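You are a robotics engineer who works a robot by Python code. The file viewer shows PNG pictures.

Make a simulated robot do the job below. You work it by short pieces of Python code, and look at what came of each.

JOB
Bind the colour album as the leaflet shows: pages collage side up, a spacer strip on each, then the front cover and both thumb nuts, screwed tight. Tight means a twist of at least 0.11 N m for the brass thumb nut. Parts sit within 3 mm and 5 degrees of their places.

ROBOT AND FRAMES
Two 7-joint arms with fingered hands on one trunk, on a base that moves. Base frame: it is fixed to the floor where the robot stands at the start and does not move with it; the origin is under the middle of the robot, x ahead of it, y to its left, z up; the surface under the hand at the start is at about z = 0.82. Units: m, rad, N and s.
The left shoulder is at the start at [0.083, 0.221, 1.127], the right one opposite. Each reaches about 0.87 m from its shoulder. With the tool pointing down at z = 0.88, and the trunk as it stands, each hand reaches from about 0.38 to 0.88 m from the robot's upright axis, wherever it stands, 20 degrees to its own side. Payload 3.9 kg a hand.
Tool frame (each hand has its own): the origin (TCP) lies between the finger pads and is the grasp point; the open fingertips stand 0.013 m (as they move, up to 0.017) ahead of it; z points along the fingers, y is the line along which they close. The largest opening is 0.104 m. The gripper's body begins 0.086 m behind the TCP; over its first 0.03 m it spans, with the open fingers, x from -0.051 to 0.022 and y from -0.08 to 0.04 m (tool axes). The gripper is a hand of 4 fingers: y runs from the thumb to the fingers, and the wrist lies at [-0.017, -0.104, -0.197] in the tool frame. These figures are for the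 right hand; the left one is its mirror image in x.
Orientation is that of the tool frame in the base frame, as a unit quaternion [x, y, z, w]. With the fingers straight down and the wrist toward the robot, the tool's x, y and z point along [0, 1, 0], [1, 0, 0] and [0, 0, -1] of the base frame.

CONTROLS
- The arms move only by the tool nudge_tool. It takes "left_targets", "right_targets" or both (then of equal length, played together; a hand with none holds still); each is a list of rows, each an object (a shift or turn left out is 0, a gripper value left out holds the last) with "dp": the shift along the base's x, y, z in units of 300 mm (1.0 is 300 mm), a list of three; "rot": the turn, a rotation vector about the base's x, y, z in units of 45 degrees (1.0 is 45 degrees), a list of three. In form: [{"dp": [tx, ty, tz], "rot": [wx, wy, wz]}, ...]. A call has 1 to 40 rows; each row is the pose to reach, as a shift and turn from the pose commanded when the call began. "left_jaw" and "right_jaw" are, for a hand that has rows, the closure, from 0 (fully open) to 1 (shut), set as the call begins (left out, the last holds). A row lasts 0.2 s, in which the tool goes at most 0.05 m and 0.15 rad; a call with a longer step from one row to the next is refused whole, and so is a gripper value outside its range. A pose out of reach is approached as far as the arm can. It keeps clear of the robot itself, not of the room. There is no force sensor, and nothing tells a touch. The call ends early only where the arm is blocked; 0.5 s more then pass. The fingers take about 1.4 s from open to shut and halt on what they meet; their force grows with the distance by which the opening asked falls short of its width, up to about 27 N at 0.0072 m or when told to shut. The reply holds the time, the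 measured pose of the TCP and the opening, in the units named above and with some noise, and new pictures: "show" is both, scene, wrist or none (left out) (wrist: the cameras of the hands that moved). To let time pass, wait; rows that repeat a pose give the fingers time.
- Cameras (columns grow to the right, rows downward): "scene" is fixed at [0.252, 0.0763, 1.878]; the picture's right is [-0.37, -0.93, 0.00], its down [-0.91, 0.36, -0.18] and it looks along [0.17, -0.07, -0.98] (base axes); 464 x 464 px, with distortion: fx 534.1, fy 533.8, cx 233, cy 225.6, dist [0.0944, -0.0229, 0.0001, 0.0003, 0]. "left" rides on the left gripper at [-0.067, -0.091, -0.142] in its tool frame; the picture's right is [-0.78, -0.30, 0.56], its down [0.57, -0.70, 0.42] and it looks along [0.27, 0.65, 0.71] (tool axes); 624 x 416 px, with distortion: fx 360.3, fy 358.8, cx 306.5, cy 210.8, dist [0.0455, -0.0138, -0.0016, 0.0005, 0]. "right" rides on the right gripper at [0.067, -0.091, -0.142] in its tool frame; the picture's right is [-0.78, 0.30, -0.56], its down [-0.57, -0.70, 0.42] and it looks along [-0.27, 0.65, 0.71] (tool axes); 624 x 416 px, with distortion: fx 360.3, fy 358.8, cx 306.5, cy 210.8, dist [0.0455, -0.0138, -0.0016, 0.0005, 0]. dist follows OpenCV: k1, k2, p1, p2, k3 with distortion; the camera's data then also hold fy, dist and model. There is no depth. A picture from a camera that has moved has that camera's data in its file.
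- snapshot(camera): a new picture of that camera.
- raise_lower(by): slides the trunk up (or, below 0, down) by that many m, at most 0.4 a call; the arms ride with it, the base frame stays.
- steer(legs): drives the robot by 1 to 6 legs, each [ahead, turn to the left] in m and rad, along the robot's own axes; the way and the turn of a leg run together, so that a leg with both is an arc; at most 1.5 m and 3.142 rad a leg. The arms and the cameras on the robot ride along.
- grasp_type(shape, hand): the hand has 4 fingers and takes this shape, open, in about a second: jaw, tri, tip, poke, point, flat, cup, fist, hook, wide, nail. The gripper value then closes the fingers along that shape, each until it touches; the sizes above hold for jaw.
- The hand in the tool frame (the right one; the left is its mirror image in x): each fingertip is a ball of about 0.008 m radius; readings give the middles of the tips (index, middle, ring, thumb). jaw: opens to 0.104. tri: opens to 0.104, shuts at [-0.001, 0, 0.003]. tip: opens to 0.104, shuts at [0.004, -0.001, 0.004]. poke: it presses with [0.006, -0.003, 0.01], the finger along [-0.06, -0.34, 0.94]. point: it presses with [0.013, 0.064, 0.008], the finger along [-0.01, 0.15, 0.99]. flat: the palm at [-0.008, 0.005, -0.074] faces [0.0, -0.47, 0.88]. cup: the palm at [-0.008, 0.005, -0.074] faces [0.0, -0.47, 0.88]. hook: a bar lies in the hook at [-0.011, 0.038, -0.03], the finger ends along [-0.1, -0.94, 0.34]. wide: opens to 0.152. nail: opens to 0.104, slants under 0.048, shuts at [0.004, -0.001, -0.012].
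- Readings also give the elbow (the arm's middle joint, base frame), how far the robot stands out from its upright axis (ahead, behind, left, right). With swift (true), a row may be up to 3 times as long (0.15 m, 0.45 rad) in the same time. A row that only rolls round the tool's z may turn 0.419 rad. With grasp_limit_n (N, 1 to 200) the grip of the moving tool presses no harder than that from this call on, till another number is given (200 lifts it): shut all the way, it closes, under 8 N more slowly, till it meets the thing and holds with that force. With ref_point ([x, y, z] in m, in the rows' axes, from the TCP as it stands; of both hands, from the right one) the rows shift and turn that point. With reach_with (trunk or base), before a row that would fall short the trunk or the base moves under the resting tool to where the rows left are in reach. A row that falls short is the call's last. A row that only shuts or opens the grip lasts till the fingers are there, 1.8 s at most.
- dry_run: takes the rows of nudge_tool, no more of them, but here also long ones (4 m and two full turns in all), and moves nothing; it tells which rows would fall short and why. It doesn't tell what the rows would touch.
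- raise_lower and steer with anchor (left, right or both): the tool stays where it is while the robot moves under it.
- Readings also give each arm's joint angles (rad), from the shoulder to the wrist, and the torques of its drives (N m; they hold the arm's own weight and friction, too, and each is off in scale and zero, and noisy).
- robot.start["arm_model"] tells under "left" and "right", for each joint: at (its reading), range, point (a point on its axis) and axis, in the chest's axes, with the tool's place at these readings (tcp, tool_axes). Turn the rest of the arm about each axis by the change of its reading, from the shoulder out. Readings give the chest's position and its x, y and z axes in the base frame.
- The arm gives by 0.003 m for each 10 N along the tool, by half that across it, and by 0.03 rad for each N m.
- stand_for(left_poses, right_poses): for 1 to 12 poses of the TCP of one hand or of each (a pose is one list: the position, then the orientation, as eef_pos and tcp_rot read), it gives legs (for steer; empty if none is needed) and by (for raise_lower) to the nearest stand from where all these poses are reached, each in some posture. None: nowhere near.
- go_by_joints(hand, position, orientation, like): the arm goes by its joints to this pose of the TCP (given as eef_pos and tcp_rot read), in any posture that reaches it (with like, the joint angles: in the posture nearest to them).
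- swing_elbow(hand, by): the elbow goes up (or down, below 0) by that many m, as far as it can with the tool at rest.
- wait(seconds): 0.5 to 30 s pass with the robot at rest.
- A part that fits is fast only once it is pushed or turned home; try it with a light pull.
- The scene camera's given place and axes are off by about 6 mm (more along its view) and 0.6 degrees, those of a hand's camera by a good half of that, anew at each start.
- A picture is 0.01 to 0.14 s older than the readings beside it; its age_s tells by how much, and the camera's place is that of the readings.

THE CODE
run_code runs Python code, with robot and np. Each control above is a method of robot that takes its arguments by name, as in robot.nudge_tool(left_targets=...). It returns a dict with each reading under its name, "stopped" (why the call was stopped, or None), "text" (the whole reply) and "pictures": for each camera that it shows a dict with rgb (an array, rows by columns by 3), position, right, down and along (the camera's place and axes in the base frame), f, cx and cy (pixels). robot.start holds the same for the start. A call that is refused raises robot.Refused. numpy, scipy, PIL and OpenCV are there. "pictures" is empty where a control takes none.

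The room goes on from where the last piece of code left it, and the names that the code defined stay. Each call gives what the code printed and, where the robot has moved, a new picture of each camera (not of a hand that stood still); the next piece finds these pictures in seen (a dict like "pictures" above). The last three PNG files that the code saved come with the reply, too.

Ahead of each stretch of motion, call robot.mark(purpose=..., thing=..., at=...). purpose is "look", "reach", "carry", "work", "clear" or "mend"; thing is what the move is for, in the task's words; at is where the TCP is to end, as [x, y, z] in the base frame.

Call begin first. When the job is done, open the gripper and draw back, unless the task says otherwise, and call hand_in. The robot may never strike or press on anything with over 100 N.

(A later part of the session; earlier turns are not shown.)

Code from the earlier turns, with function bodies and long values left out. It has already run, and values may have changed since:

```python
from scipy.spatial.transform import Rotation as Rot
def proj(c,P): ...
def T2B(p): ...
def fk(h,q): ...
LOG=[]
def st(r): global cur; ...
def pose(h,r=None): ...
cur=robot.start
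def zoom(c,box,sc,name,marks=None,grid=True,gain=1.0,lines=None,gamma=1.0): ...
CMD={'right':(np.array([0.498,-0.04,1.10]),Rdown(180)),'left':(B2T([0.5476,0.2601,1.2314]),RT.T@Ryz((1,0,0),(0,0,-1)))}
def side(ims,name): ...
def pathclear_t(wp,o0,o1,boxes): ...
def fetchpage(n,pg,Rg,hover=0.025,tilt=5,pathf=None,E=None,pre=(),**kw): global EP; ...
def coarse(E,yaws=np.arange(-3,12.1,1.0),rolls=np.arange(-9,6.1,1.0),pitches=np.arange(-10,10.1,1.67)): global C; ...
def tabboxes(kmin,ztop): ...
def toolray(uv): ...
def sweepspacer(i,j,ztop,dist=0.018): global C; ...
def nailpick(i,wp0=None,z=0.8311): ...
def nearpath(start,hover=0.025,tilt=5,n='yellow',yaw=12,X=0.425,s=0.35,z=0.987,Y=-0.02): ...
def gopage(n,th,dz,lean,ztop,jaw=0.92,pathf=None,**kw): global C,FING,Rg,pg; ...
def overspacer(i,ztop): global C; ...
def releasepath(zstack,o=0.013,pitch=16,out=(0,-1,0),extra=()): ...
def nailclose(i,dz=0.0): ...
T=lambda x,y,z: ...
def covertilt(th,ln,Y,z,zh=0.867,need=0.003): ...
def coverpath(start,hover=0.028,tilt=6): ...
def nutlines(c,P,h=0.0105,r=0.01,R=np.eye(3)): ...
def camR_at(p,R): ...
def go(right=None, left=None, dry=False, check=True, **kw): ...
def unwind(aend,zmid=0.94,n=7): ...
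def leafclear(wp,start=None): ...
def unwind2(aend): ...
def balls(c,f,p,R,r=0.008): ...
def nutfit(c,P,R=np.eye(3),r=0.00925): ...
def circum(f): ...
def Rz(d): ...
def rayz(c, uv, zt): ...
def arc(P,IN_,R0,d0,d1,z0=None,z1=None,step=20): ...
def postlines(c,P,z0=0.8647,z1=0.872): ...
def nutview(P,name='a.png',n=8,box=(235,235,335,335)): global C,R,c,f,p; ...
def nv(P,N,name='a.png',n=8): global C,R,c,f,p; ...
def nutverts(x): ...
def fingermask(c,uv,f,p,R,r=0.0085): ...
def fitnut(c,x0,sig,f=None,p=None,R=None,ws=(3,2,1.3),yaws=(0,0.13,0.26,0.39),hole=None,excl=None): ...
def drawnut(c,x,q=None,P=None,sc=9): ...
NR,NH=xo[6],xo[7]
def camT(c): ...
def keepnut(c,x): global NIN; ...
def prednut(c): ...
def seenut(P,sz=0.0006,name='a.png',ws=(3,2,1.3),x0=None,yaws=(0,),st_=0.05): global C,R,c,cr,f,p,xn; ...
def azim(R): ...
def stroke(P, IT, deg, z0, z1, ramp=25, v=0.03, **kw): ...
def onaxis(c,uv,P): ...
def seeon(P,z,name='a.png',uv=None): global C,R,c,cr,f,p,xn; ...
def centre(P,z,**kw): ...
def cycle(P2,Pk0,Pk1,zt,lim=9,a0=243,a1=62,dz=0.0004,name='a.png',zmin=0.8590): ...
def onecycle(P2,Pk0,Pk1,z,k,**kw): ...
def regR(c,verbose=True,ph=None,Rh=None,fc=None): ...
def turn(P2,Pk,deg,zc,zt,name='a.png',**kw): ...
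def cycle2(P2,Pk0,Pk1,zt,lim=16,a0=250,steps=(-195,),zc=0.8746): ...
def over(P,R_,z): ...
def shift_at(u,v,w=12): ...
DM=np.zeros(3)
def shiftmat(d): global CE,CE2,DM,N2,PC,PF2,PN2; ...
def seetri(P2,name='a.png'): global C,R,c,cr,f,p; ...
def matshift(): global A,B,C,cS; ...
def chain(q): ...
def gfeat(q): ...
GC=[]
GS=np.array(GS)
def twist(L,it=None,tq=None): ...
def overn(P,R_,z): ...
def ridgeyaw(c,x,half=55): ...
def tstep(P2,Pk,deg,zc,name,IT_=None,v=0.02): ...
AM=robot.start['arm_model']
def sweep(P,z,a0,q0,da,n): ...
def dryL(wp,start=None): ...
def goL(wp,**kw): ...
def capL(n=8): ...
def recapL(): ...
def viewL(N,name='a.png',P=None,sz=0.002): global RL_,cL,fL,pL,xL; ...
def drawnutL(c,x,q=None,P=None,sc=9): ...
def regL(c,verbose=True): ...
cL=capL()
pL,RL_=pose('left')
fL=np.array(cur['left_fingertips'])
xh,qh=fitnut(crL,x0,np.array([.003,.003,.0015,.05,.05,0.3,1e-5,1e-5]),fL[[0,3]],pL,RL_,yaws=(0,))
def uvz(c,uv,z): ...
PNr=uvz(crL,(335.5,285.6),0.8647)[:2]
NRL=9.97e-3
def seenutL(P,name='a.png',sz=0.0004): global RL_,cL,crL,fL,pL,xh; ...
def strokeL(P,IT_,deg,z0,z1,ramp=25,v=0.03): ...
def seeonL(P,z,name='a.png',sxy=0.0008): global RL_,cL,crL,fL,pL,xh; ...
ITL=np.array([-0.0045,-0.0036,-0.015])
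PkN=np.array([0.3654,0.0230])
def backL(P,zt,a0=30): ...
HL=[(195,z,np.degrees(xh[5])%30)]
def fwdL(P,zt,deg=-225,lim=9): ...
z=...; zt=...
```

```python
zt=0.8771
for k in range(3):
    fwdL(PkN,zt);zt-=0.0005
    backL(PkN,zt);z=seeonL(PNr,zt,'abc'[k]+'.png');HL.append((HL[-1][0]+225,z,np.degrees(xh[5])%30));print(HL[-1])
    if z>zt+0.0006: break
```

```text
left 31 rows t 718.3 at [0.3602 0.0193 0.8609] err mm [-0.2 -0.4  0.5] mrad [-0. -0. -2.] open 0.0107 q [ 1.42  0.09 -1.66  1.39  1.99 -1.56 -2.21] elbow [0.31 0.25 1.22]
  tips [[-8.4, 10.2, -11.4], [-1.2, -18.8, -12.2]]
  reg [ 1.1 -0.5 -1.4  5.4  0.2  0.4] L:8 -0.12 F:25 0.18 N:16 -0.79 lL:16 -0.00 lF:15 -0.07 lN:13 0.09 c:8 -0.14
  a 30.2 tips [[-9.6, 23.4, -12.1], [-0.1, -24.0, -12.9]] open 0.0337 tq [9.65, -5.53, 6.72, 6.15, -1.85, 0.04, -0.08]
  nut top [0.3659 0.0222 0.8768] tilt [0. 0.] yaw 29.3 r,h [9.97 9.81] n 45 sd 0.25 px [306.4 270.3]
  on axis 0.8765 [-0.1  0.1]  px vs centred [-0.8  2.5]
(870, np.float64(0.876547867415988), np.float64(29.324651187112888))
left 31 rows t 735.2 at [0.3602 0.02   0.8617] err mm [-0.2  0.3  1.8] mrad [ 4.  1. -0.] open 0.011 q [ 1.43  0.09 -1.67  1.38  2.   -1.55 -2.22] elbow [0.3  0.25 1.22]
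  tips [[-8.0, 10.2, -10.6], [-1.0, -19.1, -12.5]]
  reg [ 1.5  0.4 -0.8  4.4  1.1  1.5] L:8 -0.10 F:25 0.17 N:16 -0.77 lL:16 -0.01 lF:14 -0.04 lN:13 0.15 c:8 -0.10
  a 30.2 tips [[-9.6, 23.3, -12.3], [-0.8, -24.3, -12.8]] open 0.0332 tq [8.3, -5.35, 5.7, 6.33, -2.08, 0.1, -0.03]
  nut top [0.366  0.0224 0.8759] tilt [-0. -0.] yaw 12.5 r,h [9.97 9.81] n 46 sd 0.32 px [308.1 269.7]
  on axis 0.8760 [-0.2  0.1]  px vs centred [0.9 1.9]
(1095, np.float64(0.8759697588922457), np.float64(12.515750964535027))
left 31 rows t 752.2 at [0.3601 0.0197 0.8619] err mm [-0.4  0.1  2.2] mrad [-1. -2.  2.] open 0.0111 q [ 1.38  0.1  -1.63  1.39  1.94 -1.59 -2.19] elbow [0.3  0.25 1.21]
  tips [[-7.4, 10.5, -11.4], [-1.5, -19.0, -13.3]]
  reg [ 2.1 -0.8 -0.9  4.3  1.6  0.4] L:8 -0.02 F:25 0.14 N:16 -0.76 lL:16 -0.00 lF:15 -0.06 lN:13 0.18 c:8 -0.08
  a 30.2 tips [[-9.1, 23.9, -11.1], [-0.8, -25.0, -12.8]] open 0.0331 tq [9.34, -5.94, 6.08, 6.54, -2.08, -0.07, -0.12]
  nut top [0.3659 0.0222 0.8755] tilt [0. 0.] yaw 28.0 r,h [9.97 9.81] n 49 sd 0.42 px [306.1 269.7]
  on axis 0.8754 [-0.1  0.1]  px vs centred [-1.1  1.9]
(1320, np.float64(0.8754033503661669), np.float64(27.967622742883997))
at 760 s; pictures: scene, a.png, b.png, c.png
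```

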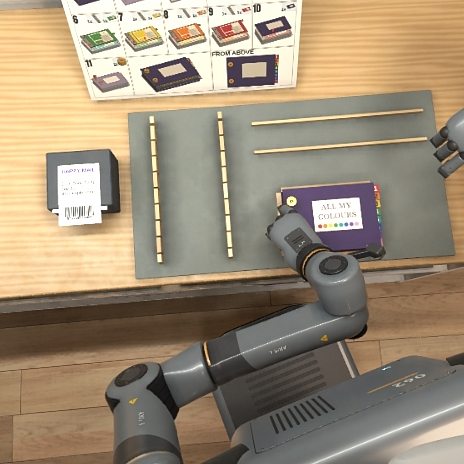

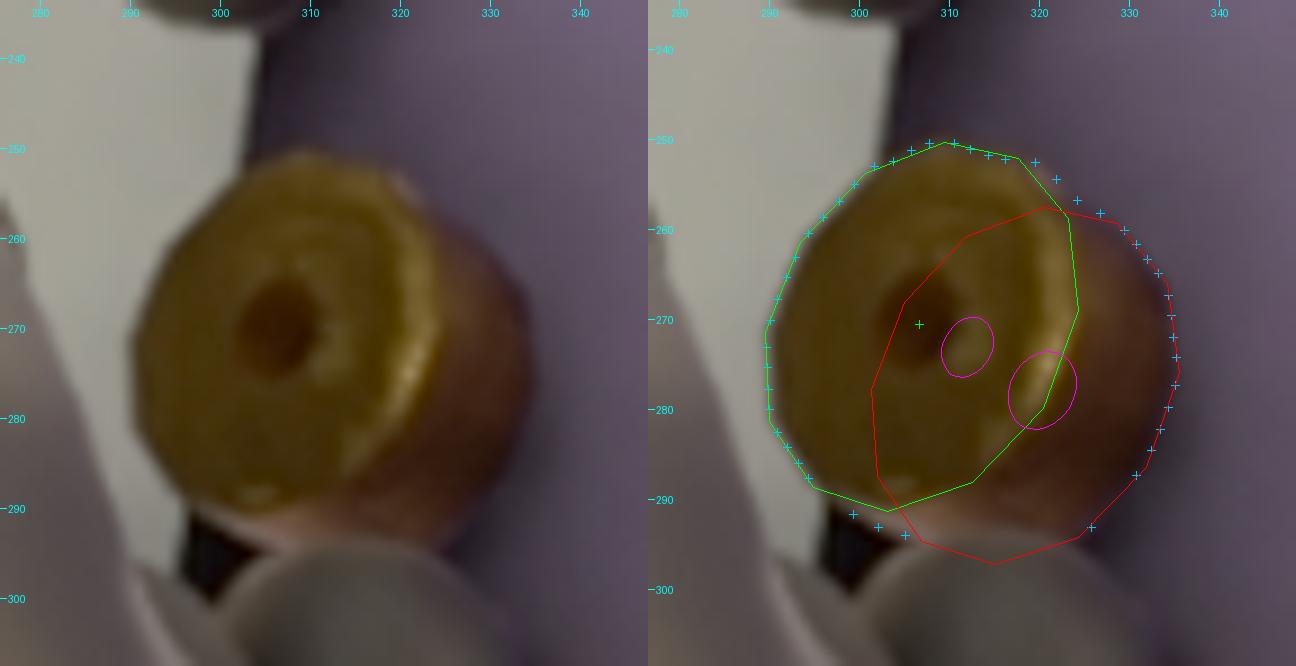

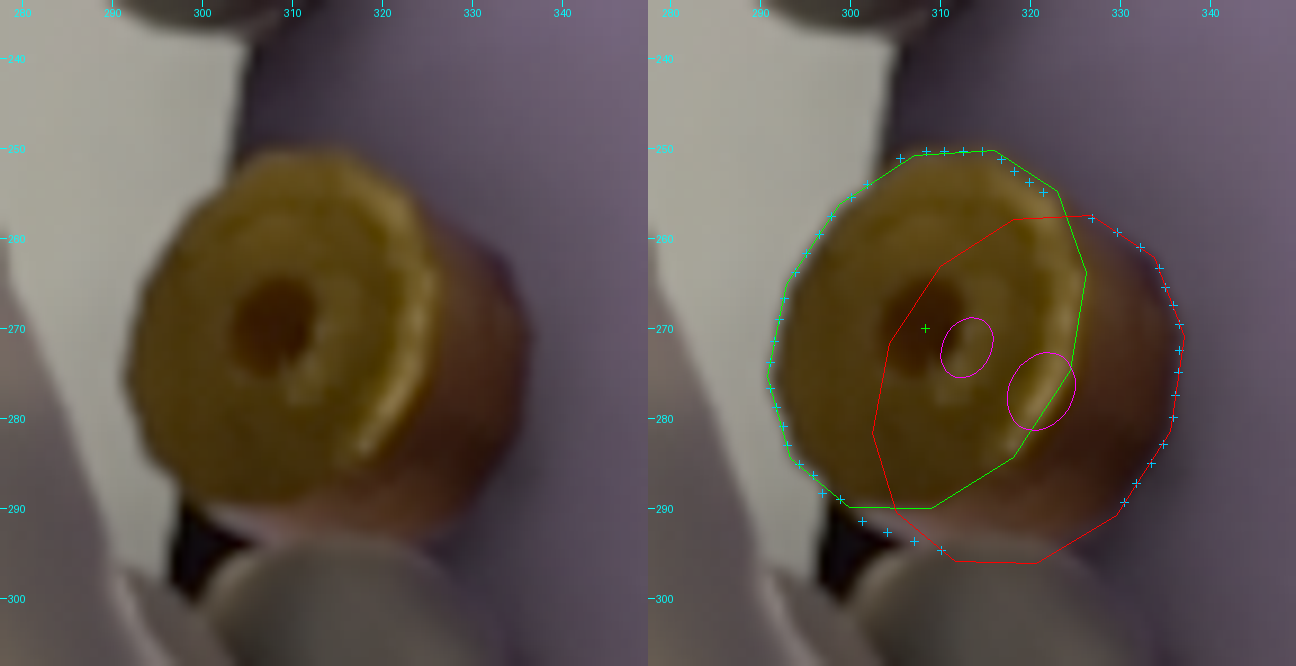

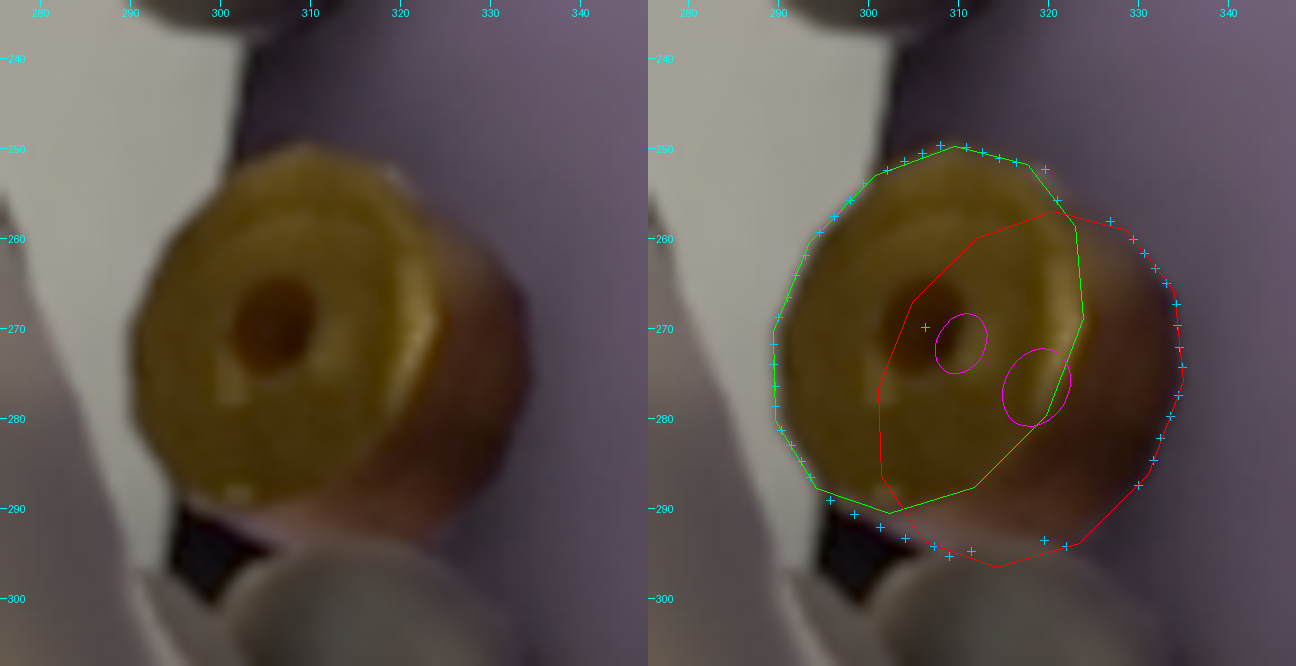

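```python
def chainh(h,q):
    m=AM[h];PT_=np.array(m['point']);AX_=np.array(m['axis']);AX_=AX_/np.linalg.norm(AX_,axis=1)[:,None];Rk=np.eye(3);tk=np.zeros(3);P=[];A_=[];Fr=[]
    for i in range(7):
        P.append(Rk@PT_[i]+tk);A_.append(Rk@AX_[i]);Ri=Rot.from_rotvec(AX_[i]*(q[i]-m['at'][i])).as_matrix();tk=tk+Rk@(PT_[i]-Ri@PT_[i]);Rk=Rk@Ri;Fr.append((Rk.copy(),tk.copy()))
    return np.array(P),np.array(A_),Fr
import itertools
ql=np.array(cur['left_joint angles']);pl_,Rl_,_,_=fk('left',ql);best=[]
for sg in itertools.product((1,-1),repeat=7):
    pr,Rr,_,_=fk('right',ql*sg);best.append((np.linalg.norm(pr*[1,-1,1]-pl_)+np.linalg.norm(Rr[:,1:]*np.array([1,-1,1])[:,None]-Rl_[:,1:]),sg))
print(min(best));SG=np.array(min(best)[1])
def gl0(q):
    g=gfeat(np.array(q)*SG);return np.array([g[i]@GC[i] for i in range(7)])*SG
seen_=set();FL=[]
for L in LOG:
    if 'left_joint angles' not in L: continue
    key=tuple(np.round(L['left_joint angles'],1))
    if L['t']>646 or key not in seen_:
        if L['left_opening']>0.025 or L['t']<646 or 657<L['t']<662.5 or L['t']>685: FL.append(L)
    seen_.add(key)
X=np.array([gl0(L['left_joint angles']) for L in FL]);Y=np.array([L['left_joint torques'] for L in FL]);GL=[]
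for i in range(7):
    w=np.ones(len(X))
    for _ in range(8):
        M_=np.vstack([np.c_[X[:,i],np.ones(len(X))]*np.sqrt(w)[:,None],[GS[i]/0.08,0]]);cf=np.linalg.lstsq(M_,np.r_[Y[:,i]*np.sqrt(w),GS[i]/0.08],rcond=None)[0];e=Y[:,i]-cf[0]*X[:,i]-cf[1];s=1.48*np.median(np.abs(e));w=1/(1+(e/2/s)**2)
    GL.append(cf);print(i+1,cf.round(3),'sd',round(s,3))
GL=np.array(GL)
def twistL(L,tq=None):
    q=L['left_joint angles'];P,A_,Fr=chainh('left',q);e=np.array(L['left_joint torques'] if tq is None else tq)-(GL[:,0]*gl0(q)+GL[:,1])
    Rk,tk=Fr[6];Rt_=Rk@np.array(AM['left']['tool_axes']).T;N=Rk@np.array(AM['left']['tcp'])+tk+Rt_@np.array([-0.0045,-0.0036,-0.012])
    J=np.c_[np.cross(A_,N-P)@Rt_,A_@Rt_];sg=np.sqrt(GS**2+(0.08*e)**2);M=np.vstack([J/sg[:,None],np.diag([1/30,1/30,1/30,1/0.05,1/0.015,1/10.])])
    return np.linalg.lstsq(M,np.r_[e/sg,np.zeros(6)],rcond=None)[0]
for L in LOG:
    if L['t']>650: x=twistL(L);print(L['t'],'a %.0f'%azim(pose('left',L)[1]),L['left_opening'],np.round(x[:3],1),'Mz %.3f'%x[5])
```

```text
(np.float64(0.0004001551557719584), (1, 1, 1, 1, 1, 1, 1))
1 [1.213 1.363] sd 0.557
2 [0.855 0.151] sd 0.795
3 [1.492 2.414] sd 0.63
4 [1.134 1.59 ] sd 0.349
5 [ 0.741 -0.435] sd 0.227
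6 [ 0.836 -0.07 ] sd 0.106
7 [ 1.008 -0.056] sd 0.033
652.1 a -27 0.032 [-0.6 -1.5 -2.8] Mz -0.030
653.2 a -27 0.0284 [-0.8 -1.8 -2.4] Mz -0.023
654.4 a -27 0.0279 [0.7 0.2 0.4] Mz 0.027
655.9 a -27 0.0124 [-0.3  1.4  5.1] Mz -0.060
660.4 a 30 0.0099 [-0.1 -0.4 -0.1] Mz -0.037
661.3 a 30 0.0099 [-0.2 -0.3 -0.2] Mz -0.036
662.2 a 30 0.0094 [ 0.5  0.2 -0.4] Mz 0.013
663.3 a 30 0.0094 [1.2 1.  1.2] Mz 0.019
666.2 a -60 0.01 [-2.5 -0.9  6.2] Mz 0.028
669.6 a -165 0.0096 [-3.1 -1.6  5.7] Mz -0.013
676.4 a 30 0.0329 [-0.1  0.   0.1] Mz 0.008
678.9 a 30 0.0128 [-0.5 -0.6  2.7] Mz -0.023
685.5 a 165 0.0128 [-0.4 -0.5  2.2] Mz -0.013
693.1 a 30 0.0323 [-0.1  0.8 -0.3] Mz 0.036
695.3 a 30 0.0154 [ 0.  -0.9 -0.6] Mz -0.023
702.0 a 165 0.0138 [-1.  -0.9 -2. ] Mz 0.012
709.7 a 30 0.0329 [ 0.1 -0.6 -0.7] Mz 0.018
711.8 a 30 0.0115 [-0.4 -1.1  2.2] Mz -0.022
718.3 a 165 0.0107 [-0.4 -1.4  2.5] Mz 0.028
726.1 a 30 0.0337 [-0.5 -0.5  0.2] Mz 0.008
728.6 a 30 0.0115 [-0.   1.1  1. ] Mz 0.024
735.2 a 165 0.011 [-0.6 -0.3  2.7] Mz 0.034
743.2 a 30 0.0332 [-0.3 -0.3 -0.1] Mz -0.044
745.7 a 30 0.0118 [-0.   0.3  1.2] Mz -0.023
752.2 a 165 0.0111 [-0.7 -0.1 -1.1] Mz -0.000
759.8 a 30 0.0331 [ 0.4 -1.  -1.2] Mz 0.042
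at 760 s; pictures: none, as the robot has not moved
```

```python
def fitinhand(uv0,name='a.png'):
    # the nut's facet angle and place from the hand camera alone (no registration)
    global cL,pL,RL_,fL,xh
    cL=capL();pL,RL_=pose('left');fL=np.array(cur['left_fingertips']);z=pL[2]+0.0145
    xh,q=fitnut(cL,np.r_[uvz(cL,uv0,z),0,0,0,NRL,NH],np.array([.002,.002,.002,1e-3,1e-3,0.3,1e-5,1e-5]),fL[[0,3]],pL,RL_,ws=(3,2,1.3))
    u=proj(cL,T2B(xh[None,:3]))[0];x=twistL(cur);a=azim(RL_)
    print('  a %.1f'%a,'yaw %.1f'%(np.degrees(xh[5])%30),'phase to hand %.1f'%((np.degrees(xh[5])-a)%30),'tips',np.round(fL[[0,3]]*1e3,1).tolist(),'F',np.round(x[:3],1),'Mz %.3f'%x[5])
    IM.append(zoom(cL,(280,235,350,305),7,None,gamma=0.55,lines=[proj(cL,T2B(nutverts(xh)))[list(range(12))+[0]]]));side(IM[-3:],name);return u
IM=[]
p0,R0=CMD['left'];goL([(np.array([p0[0],p0[1],0.8594]),None,0.004)],left_jaw=1.0,grasp_limit_n=14,quiet=True,hold=2)
u=fitinhand((307,269))
for dg in (-80,-40):
    goL(strokeL(PkN,ITL,dg,0.8746,0.8746,ramp=40),quiet=True);u=fitinhand(u)
```

```text
nut top [0.3636 0.0243 0.8746] tilt [ 0. -0.] yaw 27.2 r,h [9.97 9.81] n 28 sd 0.09 px [305.  269.1]
  a 30.0 yaw 27.2 phase to hand 27.3 tips [[-7.3, 10.5, -11.9], [0.8, -18.2, -12.4]] F [1.9 0.5 1.1] Mz 0.011
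  nut top [0.365  0.0244 0.8746] tilt [ 0. -0.] yaw 7.4 r,h [9.97 9.81] n 30 sd 0.17 px [305.5 269.3]
  a -49.7 yaw 7.4 phase to hand 27.1 tips [[-7.3, 10.5, -11.9], [0.8, -18.2, -12.4]] F [ 2.4  0.3 -0.9] Mz -0.019
  nut top [0.3648 0.0243 0.8758] tilt [-0. -0.] yaw 1.9 r,h [9.97 9.81] n 28 sd 0.21 px [306.3 267.6]
  a -90.1 yaw 1.9 phase to hand 1.9 tips [[-7.3, 10.5, -11.9], [-1.5, -18.4, -12.7]] F [ 0.9 -0.3 -0.1] Mz 0.027
at 766 s; pictures: scene, left, a.png
```

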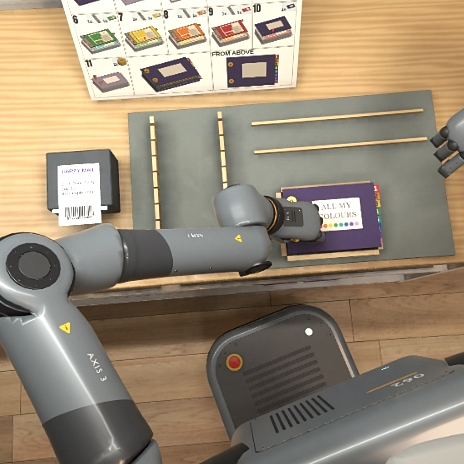

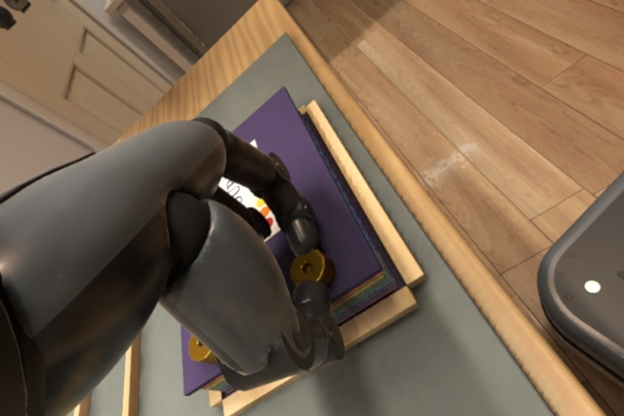

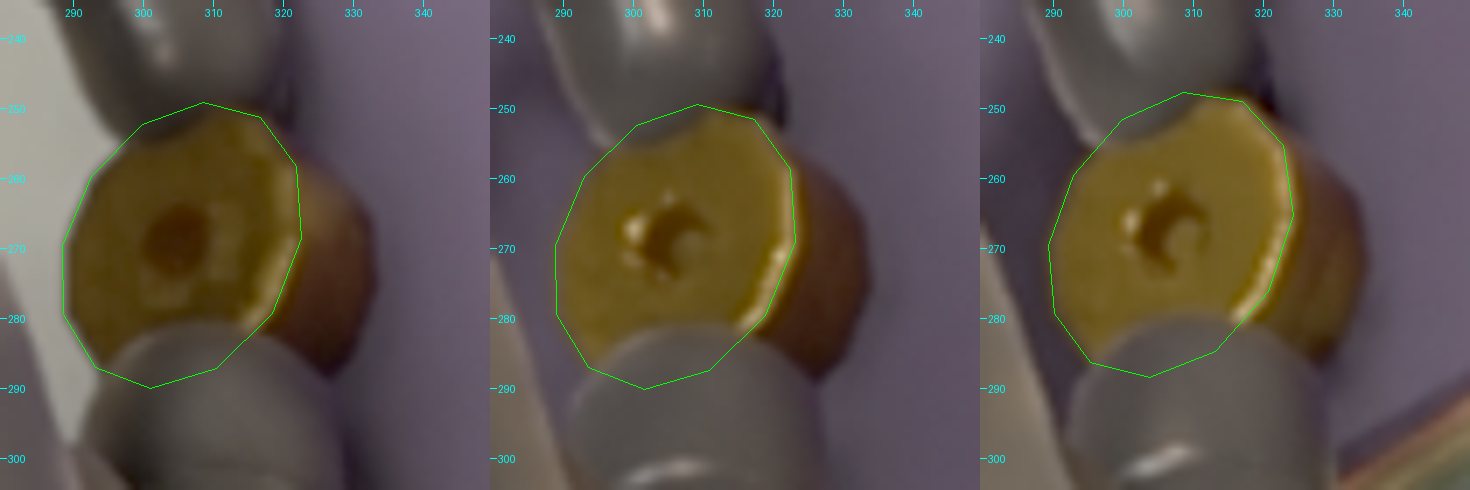

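```python
for k in range(3):
    goL(strokeL(PkN,ITL,-15,0.8746,0.8746,ramp=15,v=0.02),quiet=True);u=fitinhand(u)
```

```text
nut top [0.3659 0.0257 0.8765] tilt [-0. -0.] yaw 21.3 r,h [9.97 9.81] n 29 sd 0.21 px [306.9 267.2]
  a -104.5 yaw 21.3 phase to hand 5.8 tips [[-7.3, 10.5, -11.9], [-2.8, -18.3, -13.3]] F [-2.6  0.1 -0.7] Mz 0.150
  nut top [0.3653 0.0252 0.8743] tilt [-0. -0.] yaw 12.2 r,h [9.97 9.81] n 28 sd 0.18 px [307.1 267.8]
  a -119.9 yaw 12.2 phase to hand 12.1 tips [[-7.3, 10.5, -11.9], [-2.5, -18.3, -13.2]] F [-0.2  0.6 -2.3] Mz 0.168
  nut top [0.365  0.0239 0.8747] tilt [0. 0.] yaw 12.0 r,h [9.97 9.81] n 26 sd 0.25 px [306.7 269. ]
  a -134.9 yaw 12.0 phase to hand 27.0 tips [[-7.3, 10.5, -11.9], [-1.1, -18.7, -13.2]] F [-0.1 -0.1 -0.8] Mz 0.030
at 770 s; pictures: scene, left, a.png
```

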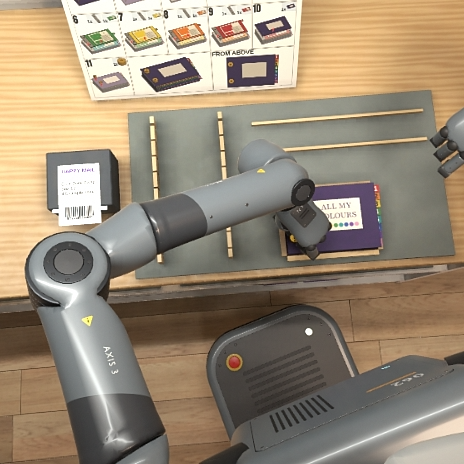

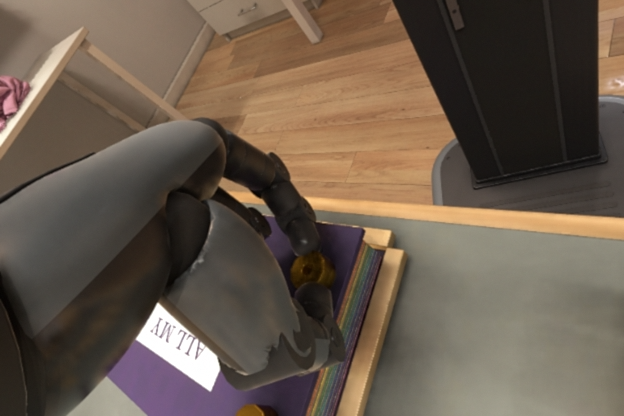

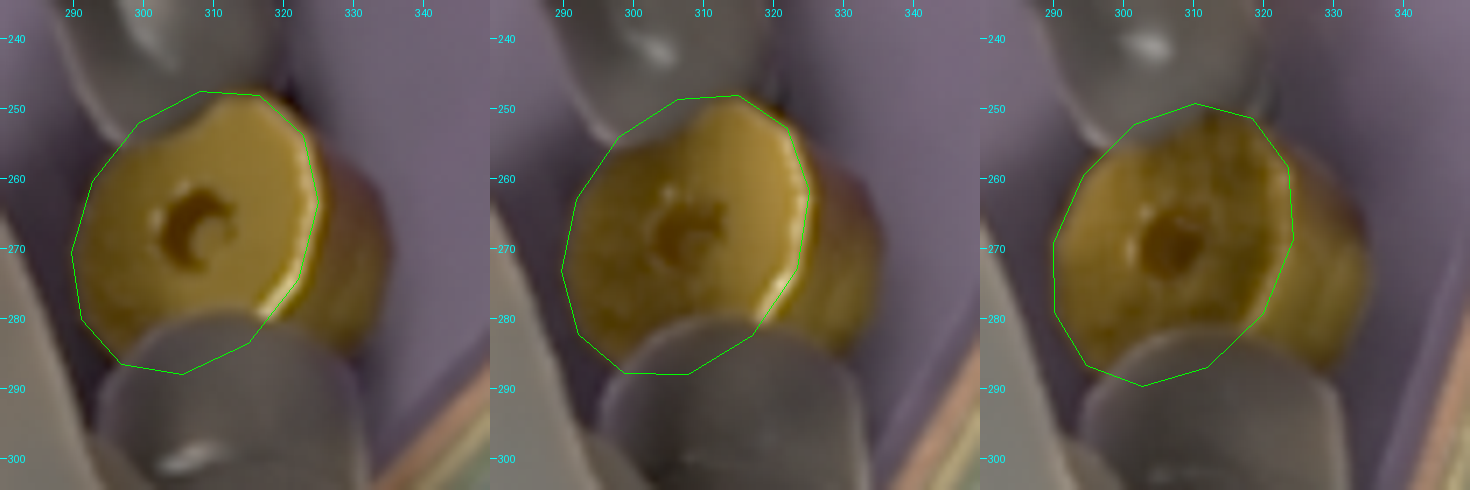

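```python
goL([(CMD['left'][0],None,0.02)],left_jaw=1.0,grasp_limit_n=19,quiet=True)
for dg in (-10,-7,-6):
    goL(strokeL(PkN,ITL,dg,0.8746,0.8746,ramp=15,v=0.02),quiet=True);u=fitinhand(u)
```

```text
nut top [0.3647 0.023  0.8741] tilt [0. 0.] yaw 8.9 r,h [9.97 9.81] n 29 sd 0.31 px [309.7 268.6]
  a -144.8 yaw 8.9 phase to hand 3.8 tips [[-8.5, 10.1, -12.5], [0.2, -17.8, -12.7]] F [-1.  -2.  -2.8] Mz 0.072
  nut top [0.3641 0.0233 0.8745] tilt [-0. -0.] yaw 13.0 r,h [9.97 9.81] n 29 sd 0.37 px [309.6 268.5]
  a -151.7 yaw 13.0 phase to hand 14.8 tips [[-8.5, 10.1, -12.5], [0.2, -17.8, -12.7]] F [-4.  -1.  -0.4] Mz 0.136
  nut top [0.3648 0.0219 0.874 ] tilt [-0.  0.] yaw 11.7 r,h [9.97 9.81] n 29 sd 0.28 px [310.2 267.4]
  a -157.6 yaw 11.7 phase to hand 19.2 tips [[-7.9, 10.4, -11.1], [-0.9, -17.6, -12.9]] F [-3.  -2.5 -1.1] Mz 0.197
at 773 s; pictures: scene, left, a.png
```

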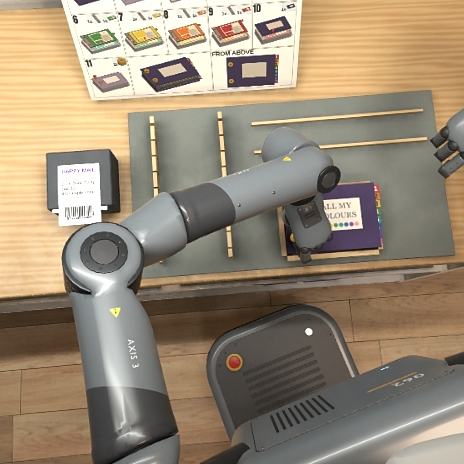

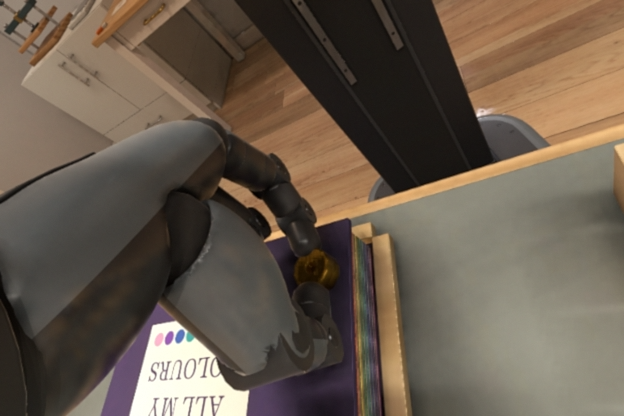

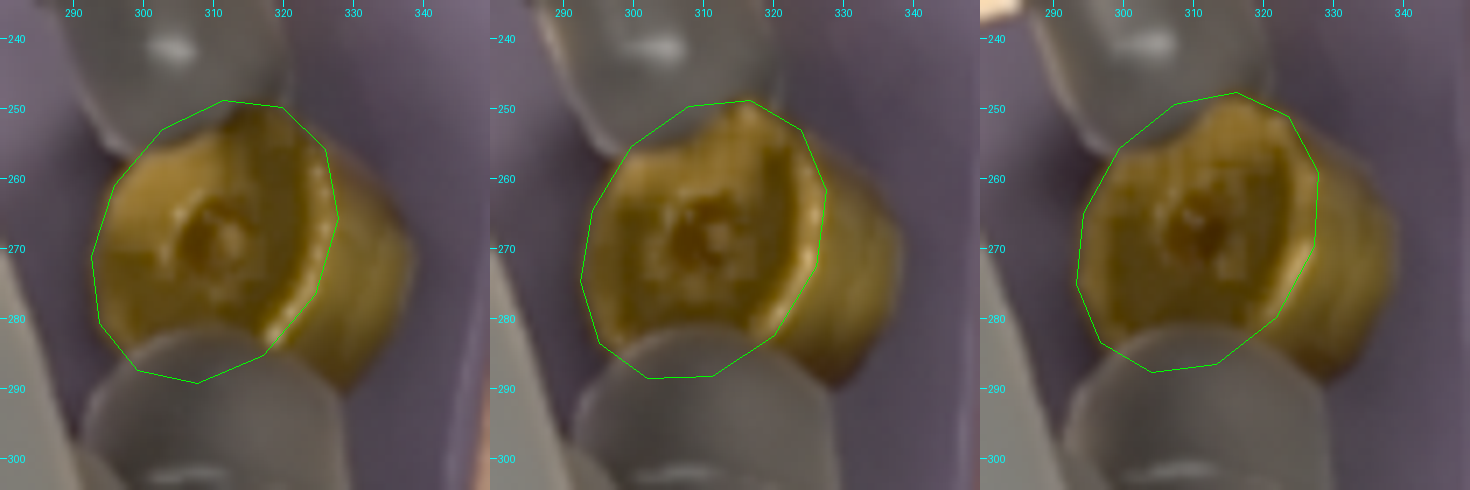

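```python
ms=[]
for k in range(4):
    st(robot.wait(seconds=0.5));ms.append(twistL(cur)[5])
print('held',np.round(ms,3),np.mean(ms))
for dg in (-6,-6):
    goL(strokeL(PkN,ITL,dg,0.8746,0.8746,ramp=15,v=0.02),quiet=True);u=fitinhand(u)
```

```text
held [0.178 0.176 0.208 0.179] 0.18526792038603368
  nut top [0.3658 0.0225 0.8758] tilt [-0.  0.] yaw 12.9 r,h [9.97 9.81] n 28 sd 0.29 px [312.2 266.9]
  a -163.7 yaw 12.9 phase to hand 26.7 tips [[-7.9, 10.4, -11.1], [-0.1, -17.5, -13.1]] F [-5.5 -2.3  1.2] Mz 0.214
  nut top [0.3652 0.0226 0.873 ] tilt [-0.  0.] yaw 14.0 r,h [9.97 9.81] n 33 sd 0.3 px [313.7 267.9]
  a -169.7 yaw 14.0 phase to hand 3.7 tips [[-8.2, 10.3, -12.5], [0.3, -18.2, -13.8]] F [-6.5 -4.7  1.1] Mz 0.165
at 777 s; pictures: scene, left, a.png
```

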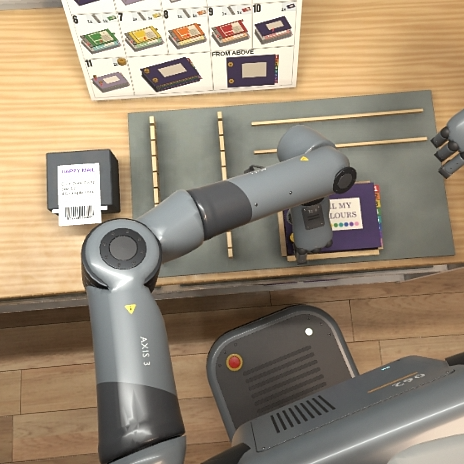

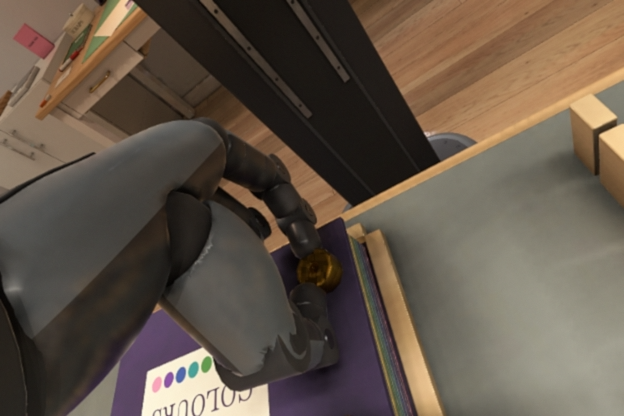

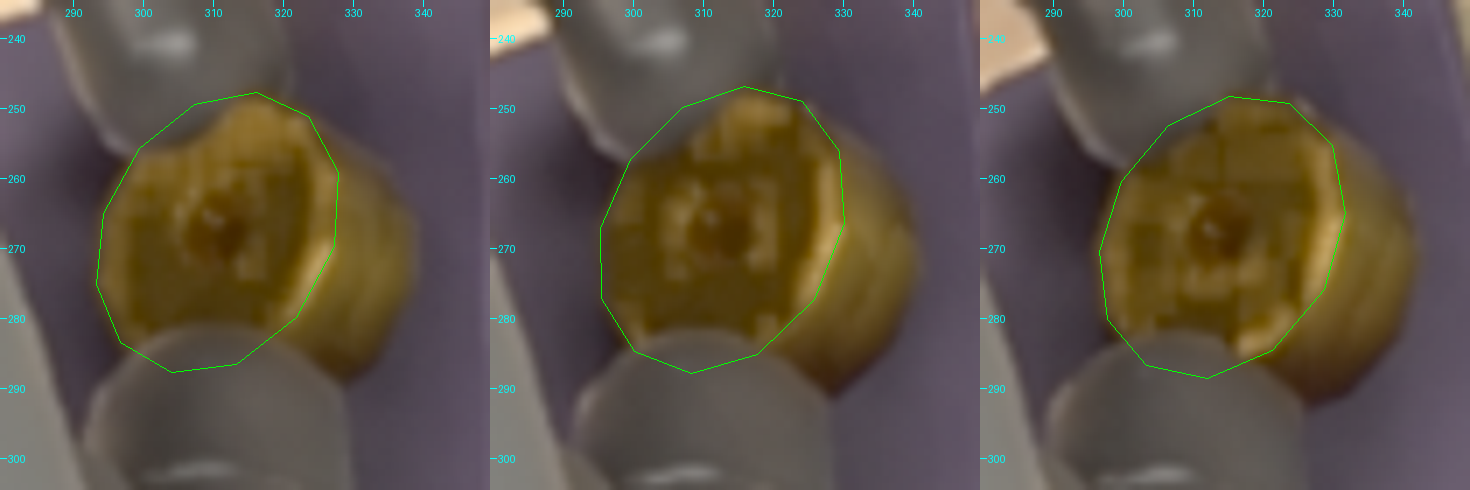

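```python
p0,R0=CMD['left'];PkF=PkN+[0.0703,0.0];Rf=Rz(110)@R0;print(azim(Rf))
def overL(P,R_,z): t=np.array([P[0],P[1],0])-R_@ITL; t[2]=z; return t
robot.mark(purpose='reach',thing='first thumb nut, to tighten it',at=[float(x) for x in T2B(overL(PkF,Rf,0.8595))])
wp=[(p0+[0,0,0.001],None,0.0005),(p0+[0,0,0.021],Rz(12)@R0,0.014),(overL(PkF,Rz(95)@R0,0.882),Rz(95)@R0,0.031),(overL(PkF,Rf,0.874),Rf,0.02)]
goL(wp,left_jaw=0.69,hold=1)
SH=matshift();shiftmat(SH[:2]-DM[:2])
cL=capL();pL,RL_=pose('left');fL=np.array(cur['left_fingertips'])
x_,q_=fitnut(cL,np.r_[PkF,0.8746,0,0,0,NRL,NH],np.array([.004,.004,1e-4,1e-3,1e-3,0.3,1e-5,1e-5]),fL[[0,3]],pL,RL_,ws=(6,4,2.5,1.3))
print('in tool',RL_.T@(x_[:3]-pL),twistL(cur));u=proj(cL,T2B(x_[None,:3]))[0]
side([zoom(cL,(u[0]-55,u[1]-60,u[0]+40,u[1]+45),7,None,gamma=0.6,lines=balls(cL,fL[[0,3]],pL,RL_)),drawnutL(cL,x_,q_)],'a.png')
```

```text
-60.000000000000036
left 21 rows t 781.9 at [0.4435 0.0222 0.8749] err mm [2.  0.4 0.9] mrad [1. 5. 1.] open 0.0327 q [ 2.11  0.1  -2.38  1.86  2.47  0.34 -0.2 ] elbow [0.29 0.2  1.4 ]
   rail far 0.97 [-5.6  1.5]   rail near 0.05 [-11.3 -13.7]   rail2 near 0.35 [ 14.2 -14.6]   jig 0.8 [-5.5  1.3]   label 0.98 [-5.3  3. ]   tabs 0.94 [-5.6  2.4]
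shift at far post mm [-5.5048  2.3075] turn deg -0.0664690292576436
  nut top [0.4351 0.0243 0.8746] tilt [-0. -0.] yaw 8.0 r,h [9.97 9.81] n 45 sd 0.22 px [324.4 277.6]
in tool [-0.0063 -0.006   0.0002] [ 0.5442 -0.9951  0.076  -0.0074  0.003  -0.0921]
at 782 s; pictures: scene, left, a.png
```

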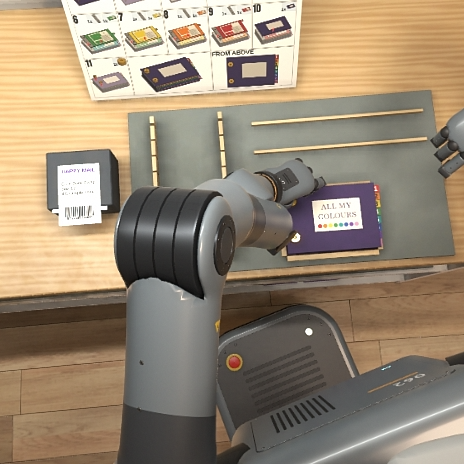

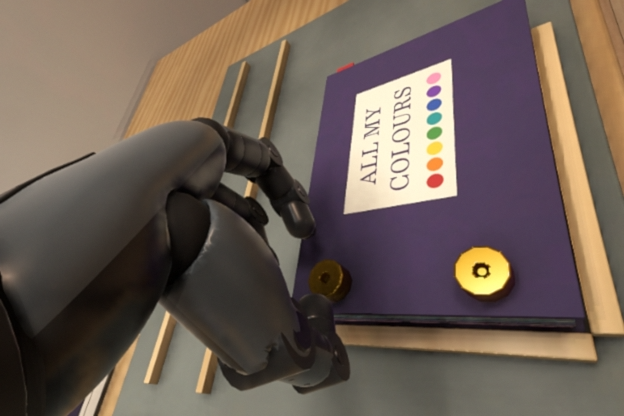

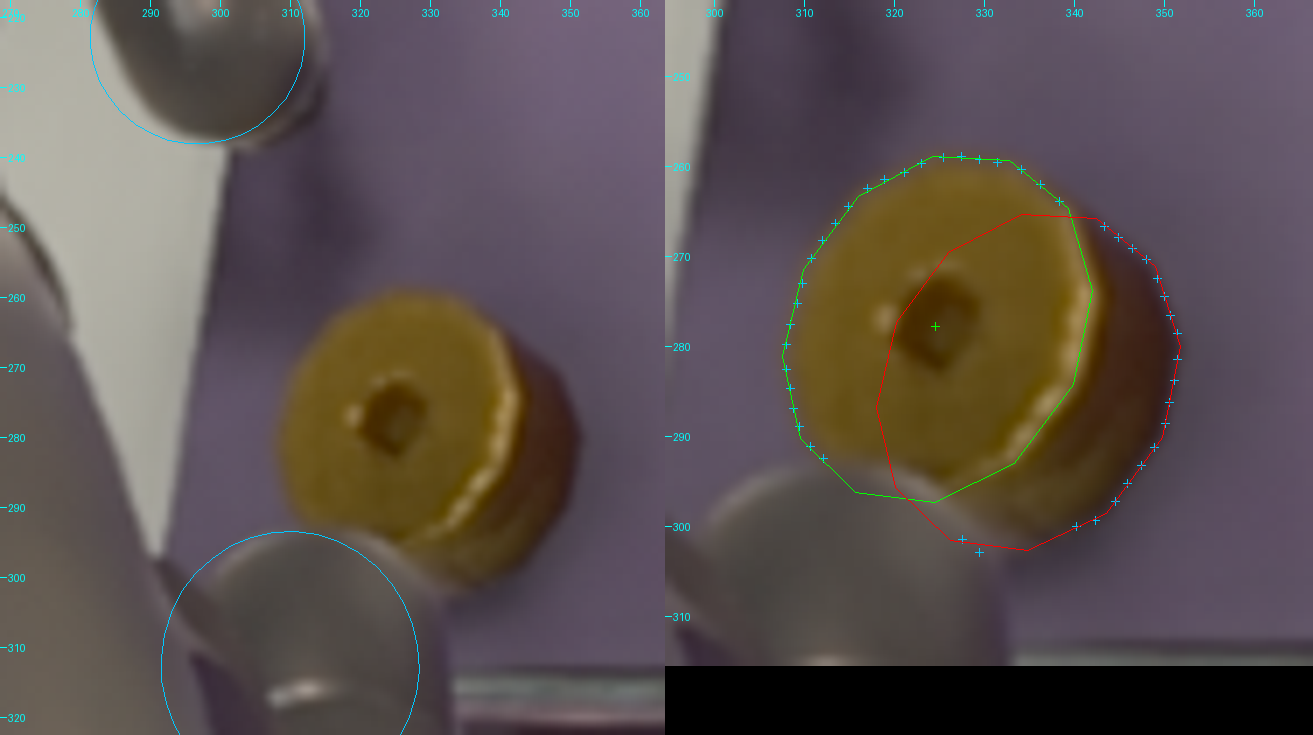

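```python
PkF=np.array([0.4353,0.0232])
robot.mark(purpose='work',thing='first thumb nut: tighten clockwise',at=[float(x) for x in T2B(overL(PkF,Rz(-45)@Rf,0.8595))])
goL([(overL(PkF,Rf,0.8592),Rf,0.006)],hold=1);b0=[twistL(cur)]
st(robot.wait(seconds=0.5));b0.append(twistL(cur));print('free',np.round(b0,3))
IM=[];u=fitinhand((307,269))
```

```text
left 5 rows t 783.1 at [0.4412 0.0219 0.8597] err mm [ 0.1 -0.2  0.5] mrad [ 1.  5. -1.] open 0.0327 q [ 2.06  0.1  -2.37  1.83  2.51  0.33 -0.27] elbow [0.3  0.2  1.38]
free [[-0.788 -1.503 -2.111  0.001  0.003 -0.028]
 [-0.115 -0.629  0.41  -0.01   0.003 -0.078]]
  nut top [0.4356 0.024  0.8758] tilt [ 0. -0.] yaw 7.8 r,h [9.97 9.81] n 51 sd 0.24 px [307.2 267.4]
  a -60.1 yaw 7.8 phase to hand 7.8 tips [[-8.3, 23.6, -11.4], [0.3, -25.3, -14.0]] F [-0.1 -0.6  0.4] Mz -0.078
at 784 s; pictures: scene, left, a.png
```

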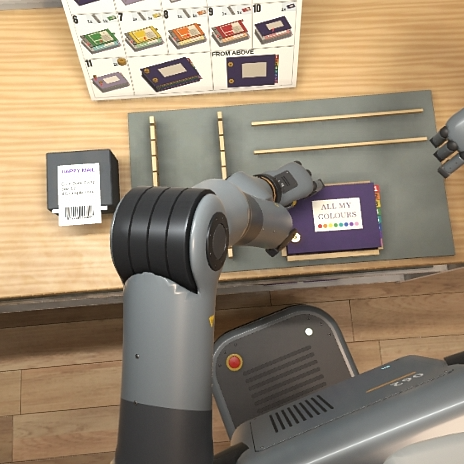

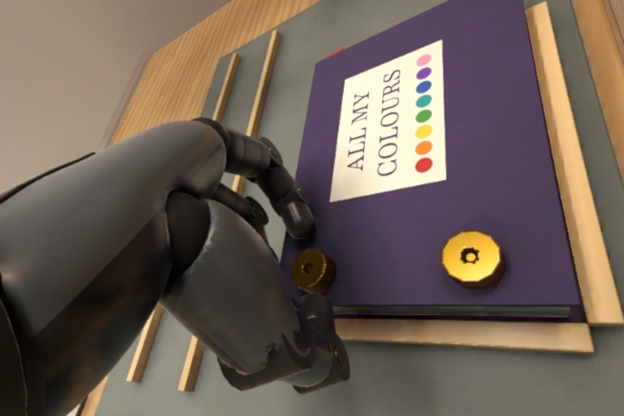

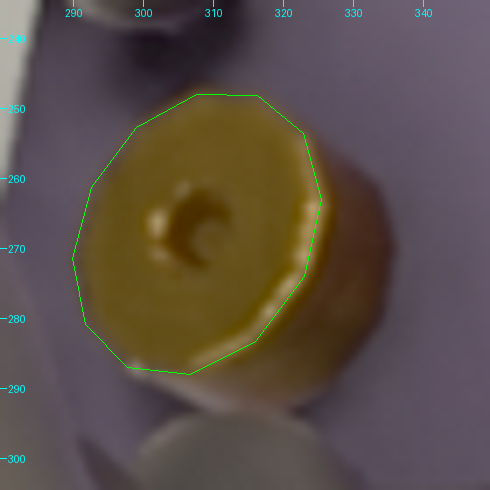

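```python
goL([(CMD['left'][0],None,0.02)],left_jaw=1.0,grasp_limit_n=16,quiet=True)
u=fitinhand(u)
for dg in (-12,-12,-12):
    goL(strokeL(PkF,ITL,dg,0.8744,0.8744,ramp=15,v=0.02),quiet=True);u=fitinhand(u);print('   q',cur['left_joint angles'])
```

```text
nut top [0.4359 0.0238 0.8755] tilt [ 0. -0.] yaw 8.7 r,h [9.97 9.81] n 31 sd 0.19 px [307.5 267.3]
  a -60.1 yaw 8.7 phase to hand 8.8 tips [[-7.9, 11.3, -11.9], [0.1, -17.6, -13.1]] F [-0.6 -0.4  0.6] Mz 0.033
  nut top [0.4348 0.023  0.8751] tilt [-0. -0.] yaw 7.2 r,h [9.97 9.81] n 30 sd 0.2 px [310.5 266.4]
  a -71.5 yaw 7.2 phase to hand 18.8 tips [[-8.2, 10.9, -11.2], [-0.9, -18.1, -13.3]] F [-2.7  2.9  3.4] Mz 0.062
   q [1.883, 0.284, -2.241, 1.792, 2.26, 0.11, -0.419]
  nut top [0.4357 0.0239 0.8755] tilt [-0. -0.] yaw 8.5 r,h [9.97 9.81] n 31 sd 0.2 px [308.6 266.8]
  a -83.9 yaw 8.5 phase to hand 2.5 tips [[-8.2, 10.9, -11.2], [-0.9, -18.1, -13.3]] F [-2.6 -2.3 -0.2] Mz -0.013
   q [1.613, 0.464, -1.972, 1.744, 2.019, -0.248, -0.613]
  nut top [0.4344 0.0232 0.8769] tilt [-0. -0.] yaw 7.0 r,h [9.97 9.81] n 28 sd 0.16 px [308.4 266. ]
  a -95.8 yaw 7.0 phase to hand 12.8 tips [[-8.1, 10.8, -11.8], [-0.9, -18.1, -13.3]] F [-2.6  0.3 -0.7] Mz 0.094
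   q [1.438, 0.489, -1.759, 1.646, 2.056, -0.543, -0.935]
at 789 s; pictures: scene, left, a.png
```

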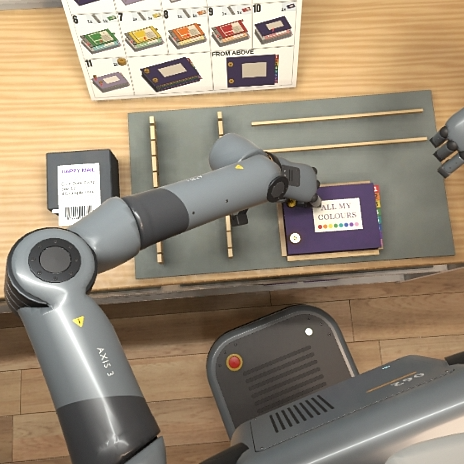

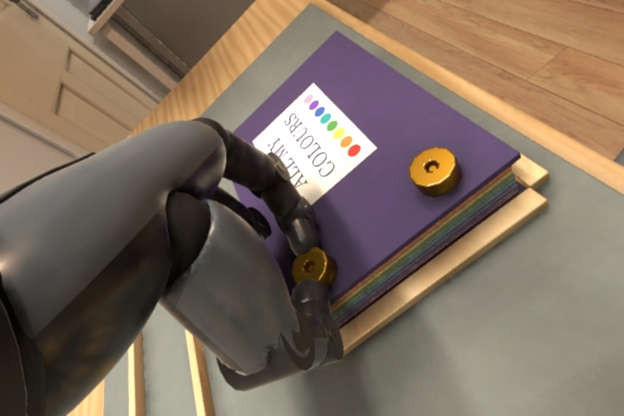

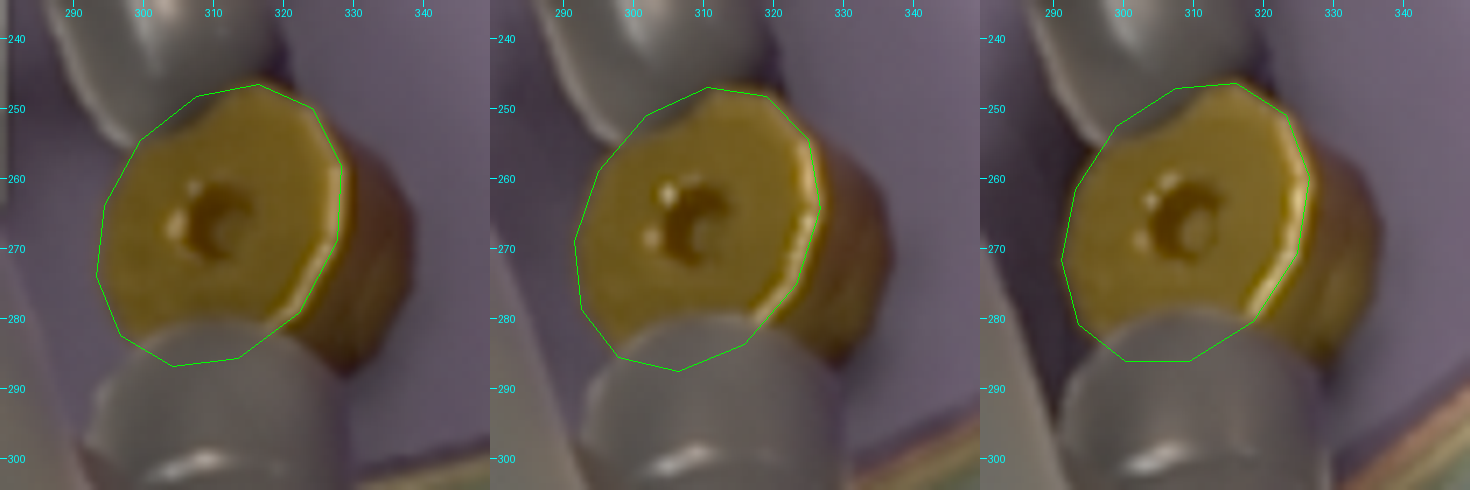

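```python
goL([(CMD['left'][0],None,0.02)],left_jaw=1.0,grasp_limit_n=20,quiet=True)
for dg in (-7,-7,-7,-7,-7):
    goL(strokeL(PkF,ITL,dg,0.8744,0.8744,ramp=15,v=0.02),quiet=True);u=fitinhand(u)
    if twistL(cur)[5]>0.17: break
print(cur['left_joint angles'])
```

```text
nut top [0.4346 0.0235 0.8747] tilt [-0. -0.] yaw 6.5 r,h [9.97 9.81] n 29 sd 0.22 px [308.9 265.4]
  a -102.5 yaw 6.5 phase to hand 18.9 tips [[-8.4, 11.2, -11.5], [-2.1, -17.9, -13.1]] F [-2.5  0.7  2.5] Mz 0.217
[1.391, 0.464, -1.691, 1.583, 2.084, -0.675, -1.082]
at 791 s; pictures: scene, left, a.png
```

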